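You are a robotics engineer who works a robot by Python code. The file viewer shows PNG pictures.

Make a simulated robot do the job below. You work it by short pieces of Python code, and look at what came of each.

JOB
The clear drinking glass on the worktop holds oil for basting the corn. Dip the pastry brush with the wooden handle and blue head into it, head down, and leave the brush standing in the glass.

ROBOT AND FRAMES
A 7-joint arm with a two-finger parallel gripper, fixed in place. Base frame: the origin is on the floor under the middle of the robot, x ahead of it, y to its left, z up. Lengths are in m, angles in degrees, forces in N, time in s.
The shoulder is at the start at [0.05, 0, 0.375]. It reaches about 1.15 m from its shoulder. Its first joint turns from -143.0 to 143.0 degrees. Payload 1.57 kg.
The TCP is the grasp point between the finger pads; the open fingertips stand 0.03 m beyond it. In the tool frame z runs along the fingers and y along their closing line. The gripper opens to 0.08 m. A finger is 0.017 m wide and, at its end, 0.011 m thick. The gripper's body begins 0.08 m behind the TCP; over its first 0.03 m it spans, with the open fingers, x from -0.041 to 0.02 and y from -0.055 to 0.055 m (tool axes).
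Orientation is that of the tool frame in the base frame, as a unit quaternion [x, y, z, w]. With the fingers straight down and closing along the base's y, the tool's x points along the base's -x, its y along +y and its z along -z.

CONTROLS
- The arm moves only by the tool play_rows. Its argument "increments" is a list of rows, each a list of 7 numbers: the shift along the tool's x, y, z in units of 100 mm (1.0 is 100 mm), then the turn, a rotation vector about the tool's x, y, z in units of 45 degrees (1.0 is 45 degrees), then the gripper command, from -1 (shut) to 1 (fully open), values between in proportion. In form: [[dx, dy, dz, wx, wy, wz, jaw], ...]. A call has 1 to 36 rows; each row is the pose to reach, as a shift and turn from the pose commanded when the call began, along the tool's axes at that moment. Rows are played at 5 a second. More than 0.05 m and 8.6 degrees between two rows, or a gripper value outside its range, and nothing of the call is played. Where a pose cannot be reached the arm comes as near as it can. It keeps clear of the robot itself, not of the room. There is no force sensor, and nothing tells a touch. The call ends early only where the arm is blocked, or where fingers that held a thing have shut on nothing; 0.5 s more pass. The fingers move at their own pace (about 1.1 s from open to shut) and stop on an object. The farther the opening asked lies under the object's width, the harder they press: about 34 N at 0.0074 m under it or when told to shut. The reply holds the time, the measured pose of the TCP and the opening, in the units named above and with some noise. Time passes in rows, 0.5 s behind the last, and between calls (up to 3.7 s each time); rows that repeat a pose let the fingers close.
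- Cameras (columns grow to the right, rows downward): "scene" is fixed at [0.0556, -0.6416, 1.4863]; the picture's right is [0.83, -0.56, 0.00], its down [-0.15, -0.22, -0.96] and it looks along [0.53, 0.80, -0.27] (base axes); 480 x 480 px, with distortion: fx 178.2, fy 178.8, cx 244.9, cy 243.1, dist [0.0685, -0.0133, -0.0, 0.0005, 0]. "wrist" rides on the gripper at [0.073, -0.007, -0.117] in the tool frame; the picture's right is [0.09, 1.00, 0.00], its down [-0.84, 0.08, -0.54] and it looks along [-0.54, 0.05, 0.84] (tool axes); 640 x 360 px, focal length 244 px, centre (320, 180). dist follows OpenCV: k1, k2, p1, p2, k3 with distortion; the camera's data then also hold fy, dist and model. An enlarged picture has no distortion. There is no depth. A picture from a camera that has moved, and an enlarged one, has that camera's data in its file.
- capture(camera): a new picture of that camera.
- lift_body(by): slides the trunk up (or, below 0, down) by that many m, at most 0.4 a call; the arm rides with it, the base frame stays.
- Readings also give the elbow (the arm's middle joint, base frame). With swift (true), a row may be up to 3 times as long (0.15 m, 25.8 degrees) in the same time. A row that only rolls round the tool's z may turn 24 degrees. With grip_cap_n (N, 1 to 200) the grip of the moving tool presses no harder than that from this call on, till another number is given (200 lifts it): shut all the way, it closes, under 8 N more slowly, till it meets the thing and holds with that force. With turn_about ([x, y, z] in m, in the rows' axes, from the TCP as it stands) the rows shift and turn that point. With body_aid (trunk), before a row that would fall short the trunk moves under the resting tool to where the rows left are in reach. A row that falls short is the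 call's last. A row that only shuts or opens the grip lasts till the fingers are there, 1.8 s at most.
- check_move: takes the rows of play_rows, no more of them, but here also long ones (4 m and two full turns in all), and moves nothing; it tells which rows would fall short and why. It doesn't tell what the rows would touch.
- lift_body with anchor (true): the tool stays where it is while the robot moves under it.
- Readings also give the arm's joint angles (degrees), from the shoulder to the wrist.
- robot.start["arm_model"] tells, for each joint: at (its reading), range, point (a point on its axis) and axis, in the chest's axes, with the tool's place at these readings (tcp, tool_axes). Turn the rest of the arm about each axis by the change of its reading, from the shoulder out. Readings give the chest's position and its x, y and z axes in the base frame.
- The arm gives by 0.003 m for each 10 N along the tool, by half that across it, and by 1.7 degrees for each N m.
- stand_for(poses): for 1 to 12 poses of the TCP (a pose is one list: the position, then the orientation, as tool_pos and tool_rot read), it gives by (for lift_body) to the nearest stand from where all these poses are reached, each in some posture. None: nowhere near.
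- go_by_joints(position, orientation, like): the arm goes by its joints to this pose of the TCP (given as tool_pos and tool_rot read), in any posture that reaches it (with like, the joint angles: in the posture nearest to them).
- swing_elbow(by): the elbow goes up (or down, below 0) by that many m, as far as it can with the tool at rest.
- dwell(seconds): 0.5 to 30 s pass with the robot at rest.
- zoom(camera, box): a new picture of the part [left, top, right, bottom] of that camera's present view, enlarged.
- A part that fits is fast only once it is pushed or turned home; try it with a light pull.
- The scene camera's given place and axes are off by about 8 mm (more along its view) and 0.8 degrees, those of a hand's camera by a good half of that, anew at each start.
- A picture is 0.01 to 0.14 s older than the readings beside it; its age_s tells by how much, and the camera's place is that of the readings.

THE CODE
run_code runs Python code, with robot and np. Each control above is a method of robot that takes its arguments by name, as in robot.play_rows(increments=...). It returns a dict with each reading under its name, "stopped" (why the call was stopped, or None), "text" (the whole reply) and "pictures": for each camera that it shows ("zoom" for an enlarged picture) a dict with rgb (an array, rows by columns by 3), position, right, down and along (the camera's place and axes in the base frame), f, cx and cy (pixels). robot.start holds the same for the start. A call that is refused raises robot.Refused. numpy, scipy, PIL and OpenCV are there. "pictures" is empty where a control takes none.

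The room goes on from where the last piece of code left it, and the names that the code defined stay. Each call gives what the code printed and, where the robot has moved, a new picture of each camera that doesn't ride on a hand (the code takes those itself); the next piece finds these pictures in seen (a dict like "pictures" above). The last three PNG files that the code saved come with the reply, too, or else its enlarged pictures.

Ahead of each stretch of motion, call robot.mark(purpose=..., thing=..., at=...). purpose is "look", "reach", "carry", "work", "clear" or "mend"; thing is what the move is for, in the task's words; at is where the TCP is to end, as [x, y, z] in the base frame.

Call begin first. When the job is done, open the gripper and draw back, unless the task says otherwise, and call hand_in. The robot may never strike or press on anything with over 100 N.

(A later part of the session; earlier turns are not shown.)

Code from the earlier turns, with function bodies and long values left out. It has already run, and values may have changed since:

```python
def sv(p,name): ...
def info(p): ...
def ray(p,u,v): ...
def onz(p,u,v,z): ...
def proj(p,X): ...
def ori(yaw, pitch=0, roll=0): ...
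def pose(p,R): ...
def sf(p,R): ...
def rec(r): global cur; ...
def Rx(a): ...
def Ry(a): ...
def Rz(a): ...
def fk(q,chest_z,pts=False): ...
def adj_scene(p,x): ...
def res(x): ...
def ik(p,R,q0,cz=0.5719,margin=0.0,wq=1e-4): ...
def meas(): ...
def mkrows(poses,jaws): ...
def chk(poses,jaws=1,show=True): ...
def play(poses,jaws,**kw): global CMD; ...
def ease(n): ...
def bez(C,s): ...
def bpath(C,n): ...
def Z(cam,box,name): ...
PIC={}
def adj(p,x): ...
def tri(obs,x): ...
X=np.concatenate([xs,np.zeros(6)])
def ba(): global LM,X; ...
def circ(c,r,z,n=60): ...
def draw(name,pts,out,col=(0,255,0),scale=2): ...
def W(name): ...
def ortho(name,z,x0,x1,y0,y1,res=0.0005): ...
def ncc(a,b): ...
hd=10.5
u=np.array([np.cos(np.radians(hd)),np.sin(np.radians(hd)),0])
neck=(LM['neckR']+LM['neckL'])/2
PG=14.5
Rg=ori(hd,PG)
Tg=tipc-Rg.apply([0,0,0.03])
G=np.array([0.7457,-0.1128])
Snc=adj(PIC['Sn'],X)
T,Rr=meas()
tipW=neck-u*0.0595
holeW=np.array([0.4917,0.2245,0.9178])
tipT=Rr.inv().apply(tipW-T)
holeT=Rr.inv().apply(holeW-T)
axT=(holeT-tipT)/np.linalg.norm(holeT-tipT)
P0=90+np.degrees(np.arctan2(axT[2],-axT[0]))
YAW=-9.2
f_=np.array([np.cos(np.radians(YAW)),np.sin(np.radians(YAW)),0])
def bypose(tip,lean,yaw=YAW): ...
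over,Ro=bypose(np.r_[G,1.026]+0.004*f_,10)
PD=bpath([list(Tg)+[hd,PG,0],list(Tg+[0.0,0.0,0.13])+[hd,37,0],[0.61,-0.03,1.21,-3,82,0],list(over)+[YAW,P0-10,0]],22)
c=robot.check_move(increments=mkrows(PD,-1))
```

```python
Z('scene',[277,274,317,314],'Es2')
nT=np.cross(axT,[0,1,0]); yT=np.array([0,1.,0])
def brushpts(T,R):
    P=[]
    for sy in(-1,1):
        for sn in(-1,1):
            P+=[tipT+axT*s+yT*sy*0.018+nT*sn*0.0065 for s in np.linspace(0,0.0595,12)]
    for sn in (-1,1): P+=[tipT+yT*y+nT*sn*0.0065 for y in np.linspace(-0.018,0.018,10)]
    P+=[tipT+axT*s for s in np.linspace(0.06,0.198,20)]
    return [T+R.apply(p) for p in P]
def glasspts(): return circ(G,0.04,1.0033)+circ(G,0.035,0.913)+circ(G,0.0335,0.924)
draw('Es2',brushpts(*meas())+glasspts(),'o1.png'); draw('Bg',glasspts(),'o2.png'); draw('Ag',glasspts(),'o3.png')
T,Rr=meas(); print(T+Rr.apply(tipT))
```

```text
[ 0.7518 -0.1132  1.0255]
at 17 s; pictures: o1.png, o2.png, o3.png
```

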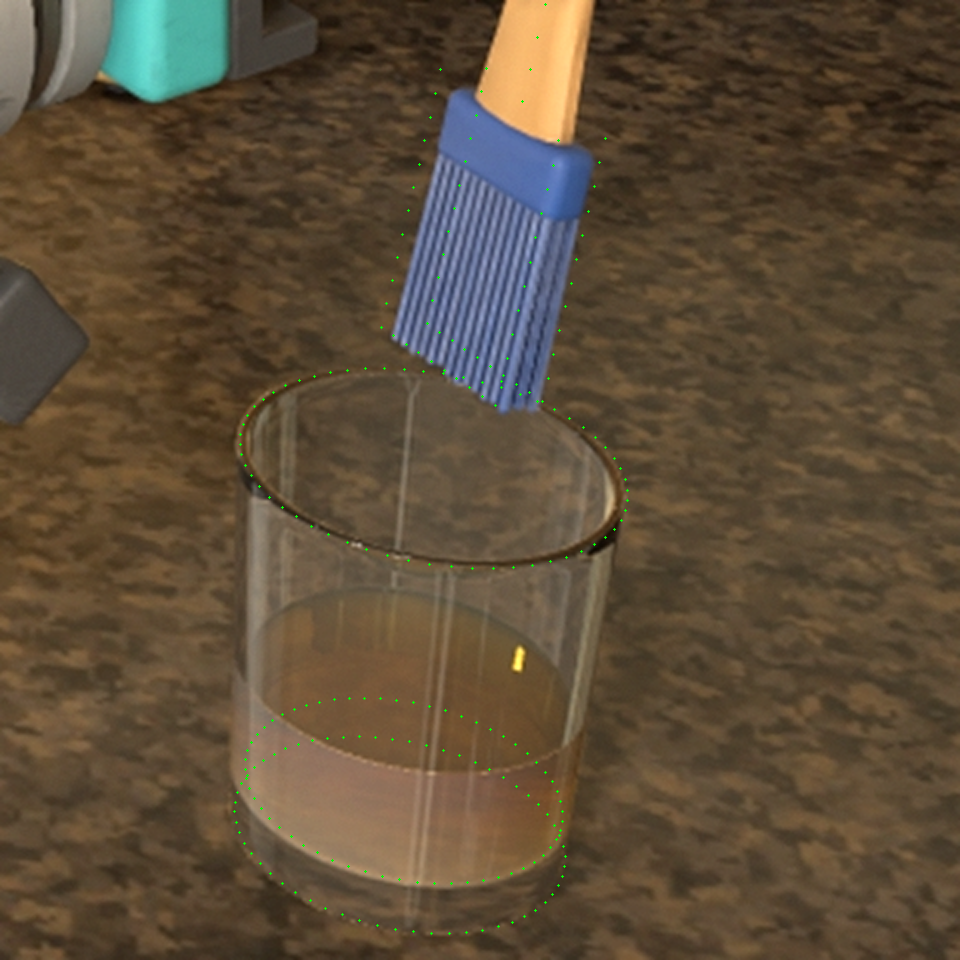

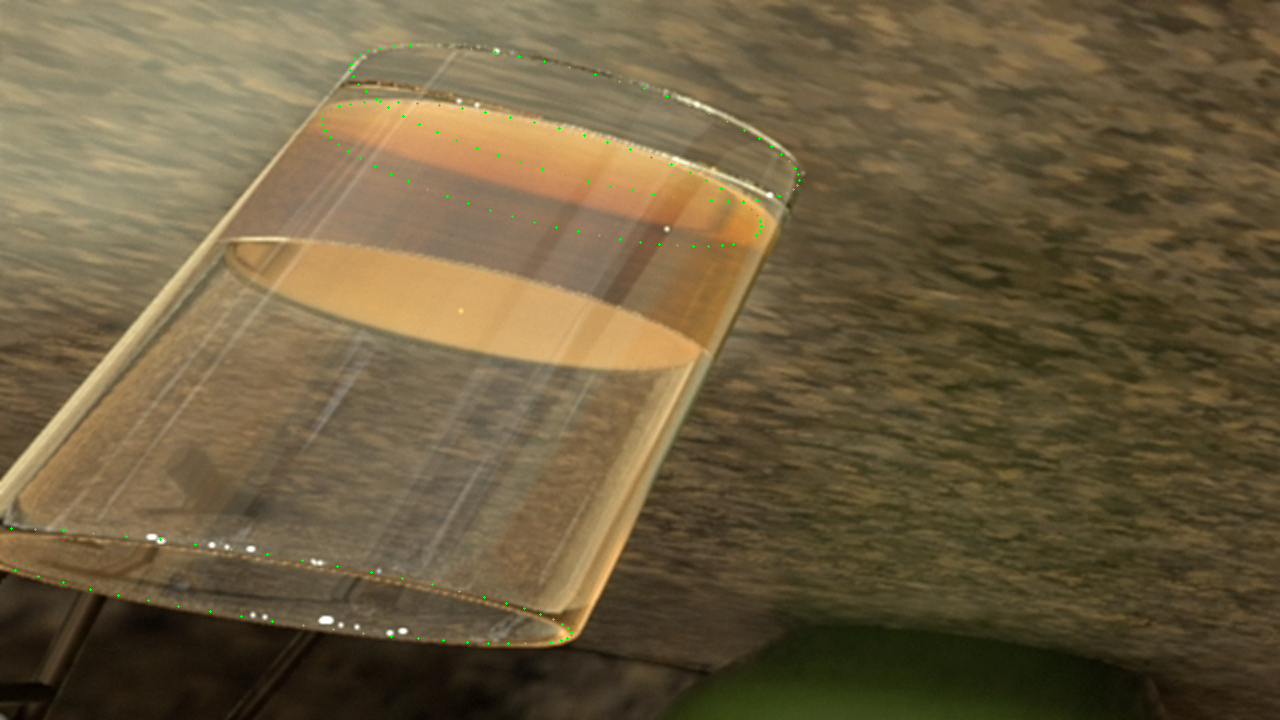

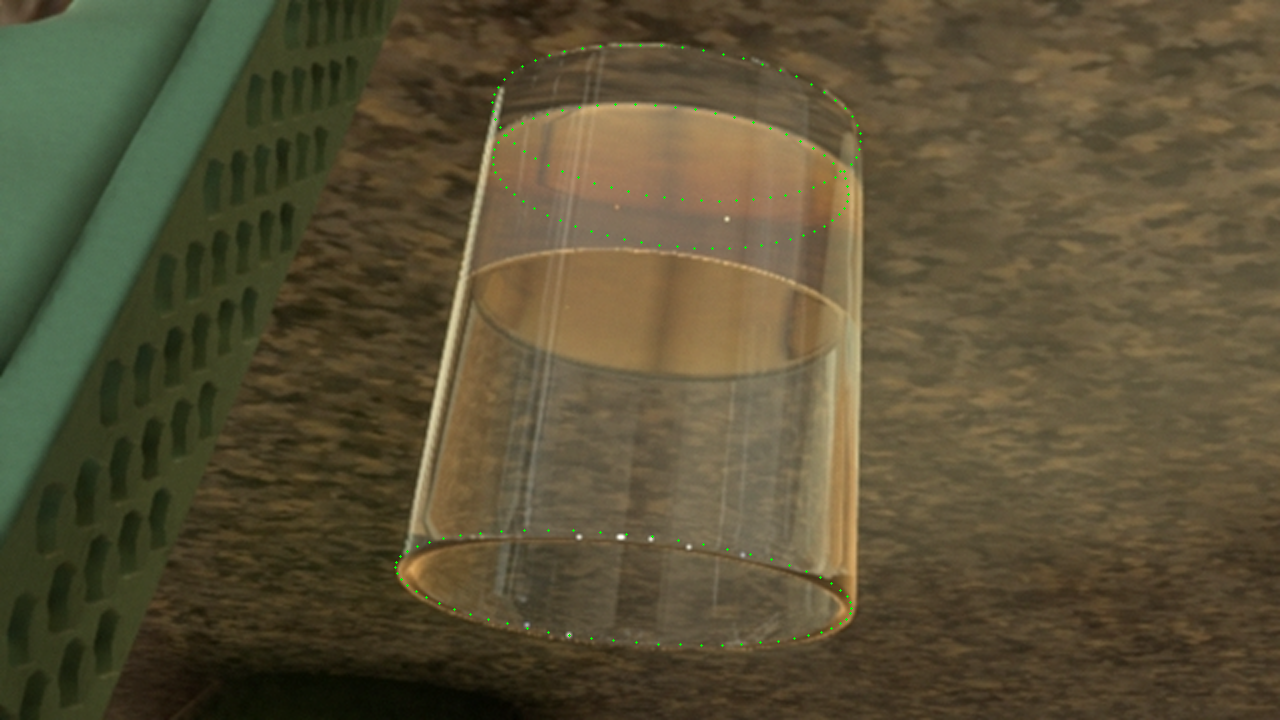

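```python
PE=[]
for s in ease(12):
    PE.append(bypose(np.r_[G,1.026+(0.9272-1.026)*s]+(0.004-0.003*s)*f_,10+10*s**1.6))
chk(PE,-1)
p,R=PE[-1]; cam=p+R.apply([0.073,-0.007,-0.117]); print('cam',cam,np.linalg.norm(cam[:2]-G))
c=robot.check_move(increments=mkrows(PE,-1))
if 'every row is in reach' in c['text']:
    robot.mark(purpose='carry',thing='pastry brush',at=[float(v) for v in p])
    play(PE,-1)
    W('wF'); Z('scene',[262,255,332,325],'Fs'); Z('scene',[279,279,319,319],'Fs2')
    draw('Fs2',brushpts(*meas())+glasspts(),'Fs2.png')
    T,Rr=meas(); print(T+Rr.apply(tipT))
```

```text
[ 0.746 -0.113  1.159] [10.1  4.8 -0.4 15.   3.2  3.4 -2.3] 0.0 0.0 step 0.002 0.0
[ 0.746 -0.113  1.154] [10.   4.7 -0.4 15.3  3.2  3.1 -2.4] 0.0 0.0 step 0.005 0.1
[ 0.747 -0.113  1.146] [ 9.9  4.6 -0.3 15.8  3.2  2.7 -2.5] 0.0 0.0 step 0.008 0.3
[ 0.748 -0.113  1.136] [ 9.8  4.5 -0.3 16.2  3.2  2.4 -2.5] 0.0 0.0 step 0.01 0.6
[ 0.75  -0.114  1.124] [ 9.7  4.4 -0.3 16.7  3.2  2.2 -2.6] 0.0 0.0 step 0.012 1.0
[ 0.752 -0.114  1.111] [ 9.7  4.4 -0.3 17.   3.2  2.2 -2.6] 0.0 0.0 step 0.013 1.3
[ 0.755 -0.115  1.098] [ 9.7  4.5 -0.3 17.2  3.2  2.3 -2.6] 0.0 0.0 step 0.013 1.5
[ 0.758 -0.115  1.086] [ 9.8  4.6 -0.3 17.3  3.2  2.6 -2.5] 0.0 0.0 step 0.013 1.5
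[ 0.762 -0.116  1.075] [ 9.8  4.7 -0.4 17.3  3.2  2.9 -2.5] 0.0 0.0 step 0.011 1.5
[ 0.764 -0.116  1.067] [ 9.9  4.8 -0.4 17.3  3.2  3.2 -2.4] 0.0 0.0 step 0.009 1.2
[ 0.766 -0.116  1.062] [ 9.9  4.9 -0.4 17.2  3.2  3.5 -2.4] 0.0 0.0 step 0.005 0.8
[ 0.766 -0.116  1.06 ] [ 9.9  5.  -0.4 17.2  3.2  3.5 -2.3] 0.0 0.0 step 0.002 0.3
every row is in reach
cam [ 0.6444 -0.1038  0.9965] 0.10170938088745556
time_s: 19.4
tool_pos: [0.7668, -0.1171, 1.0611]
tool_rot: [0.059, 0.729, -0.055, 0.68]
opening: 0.0155
joint angles: [9.8, 4.9, -0.3, 17.3, 3.0, 3.4, -2.4]
elbow: [0.2817, -0.0412, 1.0605]
joints allow a turn about the tool's z of: [210.0, -210.0]
trunk travel left (down, up): [-0.208, 0.002]
chest position: [0.0009, 0.0, 0.572]
chest axes: [[1.0, 0.0, -0.0013], [0.0, 1.0, -0.0007], [0.0013, 0.0007, 1.0]]
err [ 0.0006 -0.0007  0.0009] [ 0.05 -0.46  0.01]
[ 0.7483 -0.1138  0.9279]
at 19 s; pictures: scene, wF.png, Fs.png, Fs2.png
```

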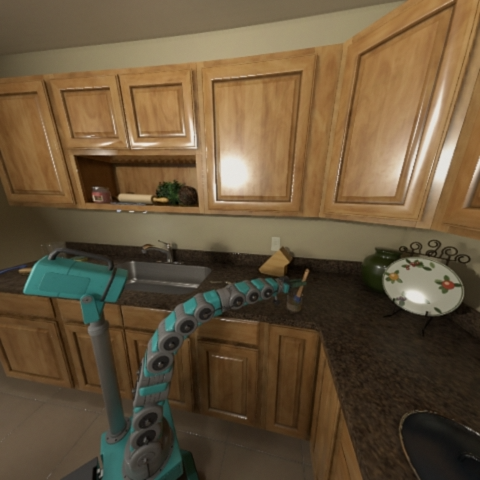

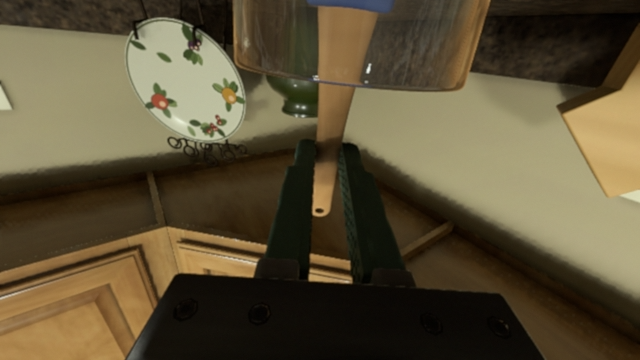

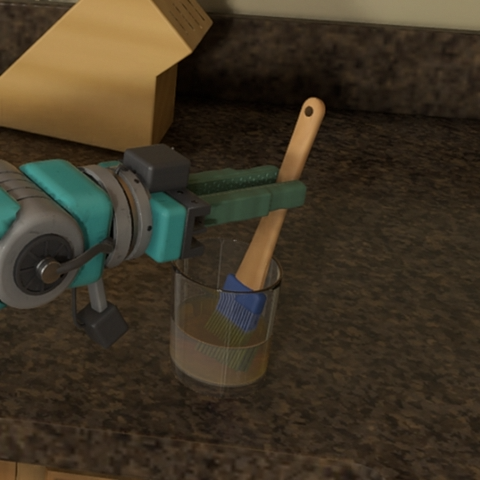

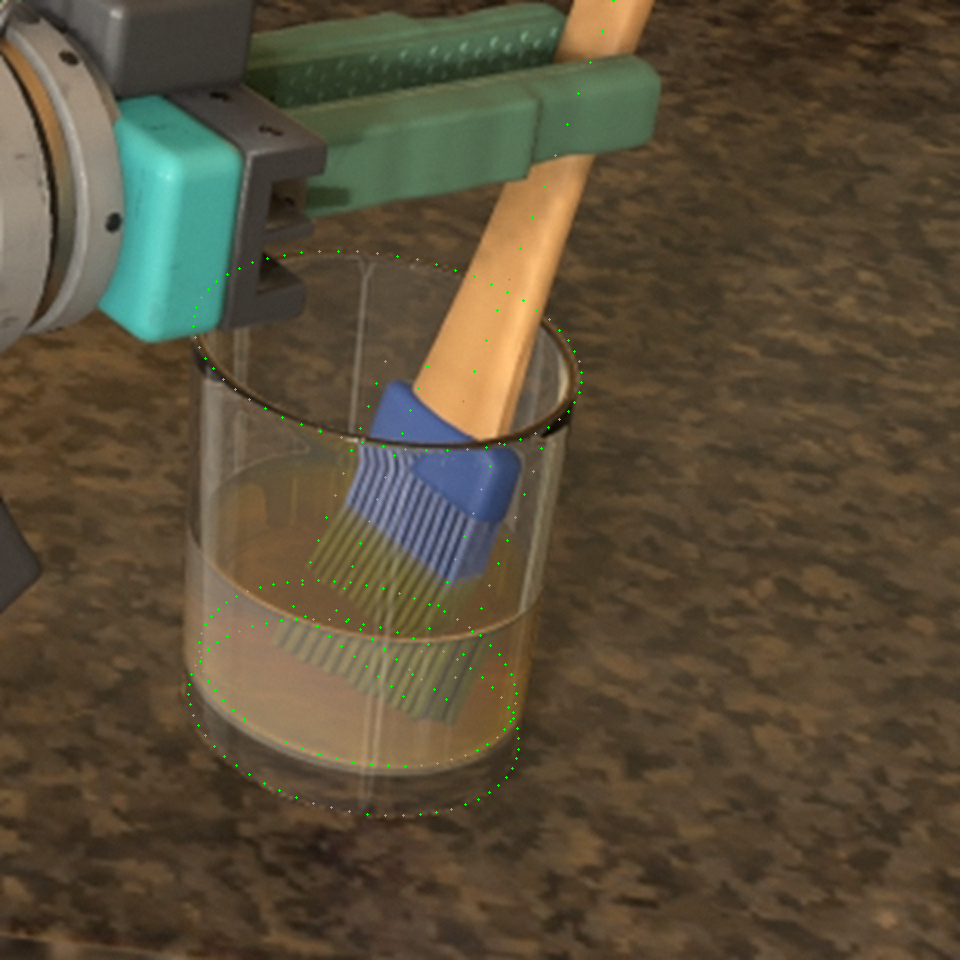

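```python
p,R=PE[-1]
back=p-0.11*f_+[0,0,0.045]
robot.mark(purpose='clear',thing='pastry brush',at=[float(v) for v in back])
play([(p,R)],0.0)
W('wG'); Z('scene',[262,255,332,325],'Gs')
```

```text
time_s: 20.3
tool_pos: [0.7652, -0.1176, 1.0606]
tool_rot: [0.059, 0.731, -0.054, 0.677]
opening: 0.0393
joint angles: [9.8, 4.9, -0.2, 17.2, 2.9, 3.6, -2.5]
elbow: [0.2816, -0.036, 1.0604]
joints allow a turn about the tool's z of: [210.0, -210.0]
trunk travel left (down, up): [-0.208, 0.002]
chest position: [0.001, -0.0001, 0.5719]
chest axes: [[1.0, 0.0, -0.0015], [0.0, 1.0, -0.0006], [0.0015, 0.0006, 1.0]]
err [-0.001  -0.0012  0.0004] [-0.03 -0.05  0.05]
at 20 s; pictures: scene, wG.png, Gs.png
```

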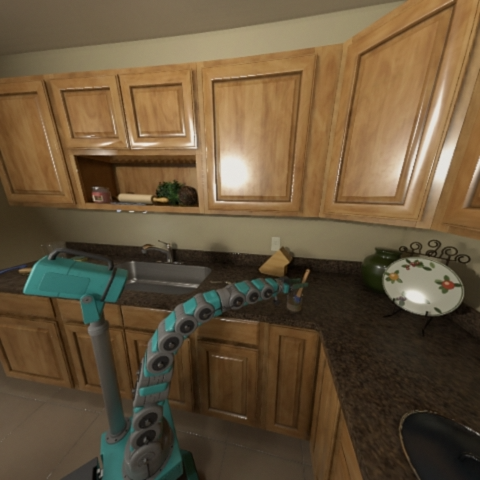

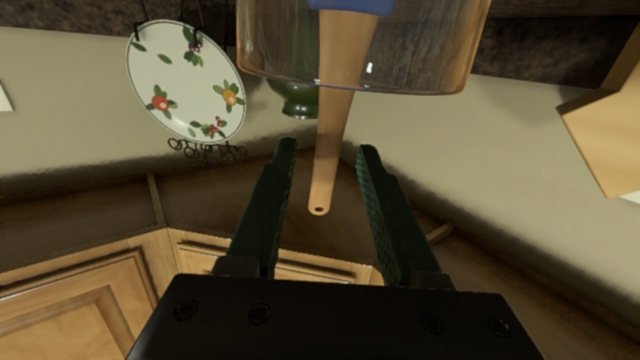

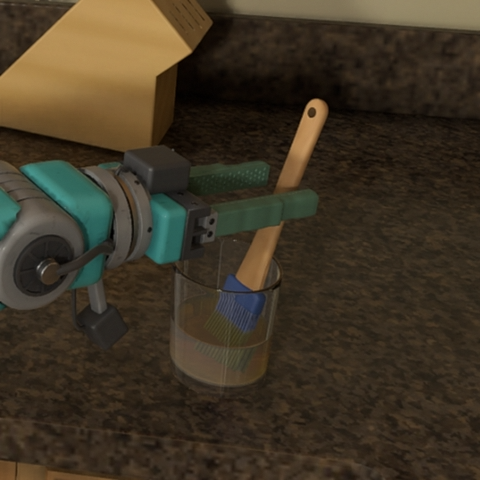

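```python
back=p-0.16*f_+[0,0,0.05]
PF=bpath([list(p)+[YAW,P0-20,0],list(back)+[YAW,70,0]],9)
chk(PF,1)
c=robot.check_move(increments=mkrows(PF,1))
if 'every row is in reach' in c['text']:
    robot.mark(purpose='clear',thing='pastry brush',at=[float(v) for v in back])
    play(PF,1)
    W('wH'); Z('scene',[262,255,332,325],'Hs'); Z('scene',[170,230,330,390],'Hw')
    print('hole shift', proj(adj(PIC['Gs'],X),tri([('wG',(318.5,208.5)),('Gs',(312,113))],X)), tri([('wG',(318.5,208.5)),('Gs',(312,113))],X))
```

```text
[ 0.761 -0.116  1.062] [ 9.9  4.7 -0.4 17.3  3.   3.9 -2.2] 0.0 0.0 step 0.005 0.5
[ 0.748 -0.113  1.066] [10.   4.1 -0.5 17.4  3.   4.8 -2. ] 0.0 0.0 step 0.015 1.4
[ 0.727 -0.11   1.073] [10.2  3.3 -0.5 17.5  2.9  6.2 -1.9] 0.0 0.0 step 0.022 2.1
[ 0.701 -0.106  1.081] [10.3  2.3 -0.6 17.4  2.8  8.1 -1.7] 0.0 0.0 step 0.027 2.5
[ 0.674 -0.101  1.09 ] [10.4  1.3 -0.6 17.2  2.8 10.2 -1.5] 0.0 0.0 step 0.029 2.7
[ 0.648 -0.097  1.098] [10.6  0.6 -0.6 16.8  2.7 12.4 -1.4] 0.0 0.0 step 0.027 2.5
[ 0.627 -0.094  1.104] [10.7  0.  -0.6 16.4  2.6 14.1 -1.3] 0.0 0.0 step 0.022 2.1
[ 0.613 -0.092  1.109] [10.7 -0.3 -0.6 16.1  2.5 15.3 -1.2] 0.0 0.0 step 0.015 1.4
[ 0.608 -0.091  1.11 ] [10.7 -0.4 -0.6 16.   2.5 15.8 -1.2] 0.0 0.0 step 0.005 0.5
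every row is in reach
time_s: 22.6
tool_pos: [0.6103, -0.0912, 1.1129]
tool_rot: [0.067, 0.816, -0.046, 0.573]
opening: 0.0795
joint angles: [10.9, -0.4, -0.5, 15.8, 2.7, 15.9, -1.2]
elbow: [0.1491, -0.0145, 1.1139]
joints allow a turn about the tool's z of: [190.0, -190.0]
trunk travel left (down, up): [-0.208, 0.002]
chest position: [0.0004, 0.0, 0.572]
chest axes: [[1.0, 0.0, -0.0006], [0.0, 1.0, -0.0008], [0.0006, 0.0008, 1.0]]
err [ 0.002  -0.0004  0.0027] [ 0.08 -0.15  0.13]
hole shift [311.7629 112.7666] [ 0.8112 -0.1256  1.1135]
at 23 s; pictures: scene, wH.png, Hs.png, Hw.png
```

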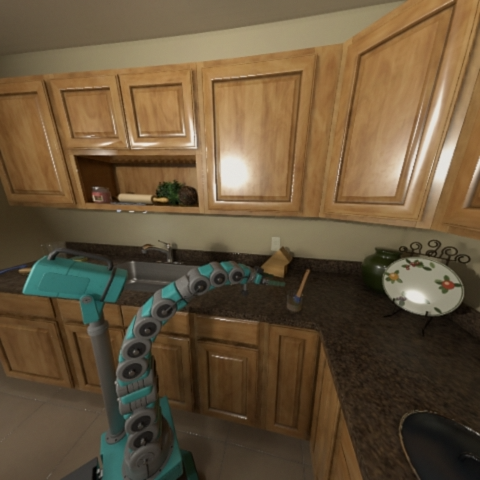

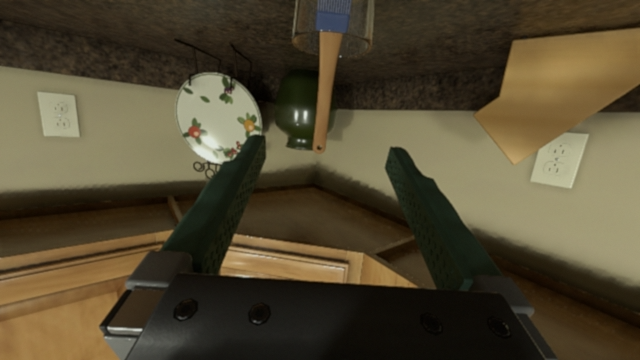

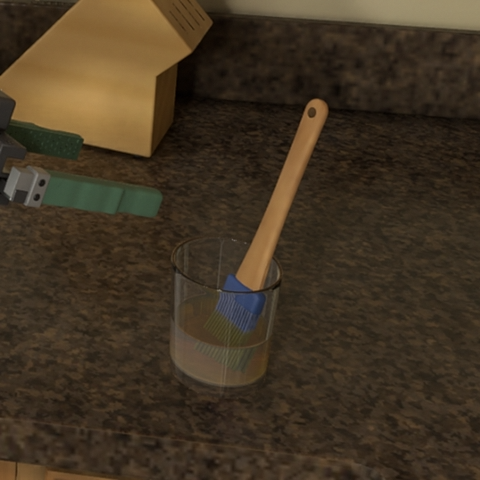

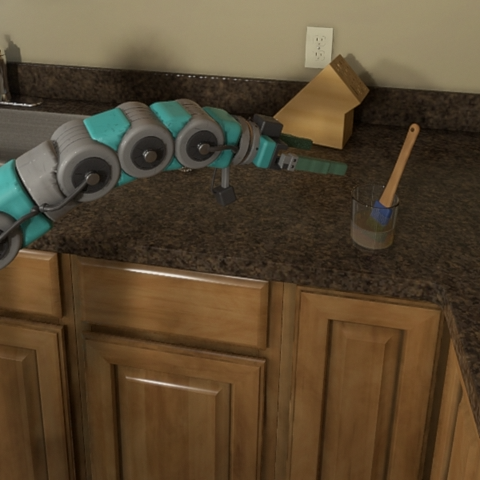

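Request:
hand_in()

```text
Handed in.
```

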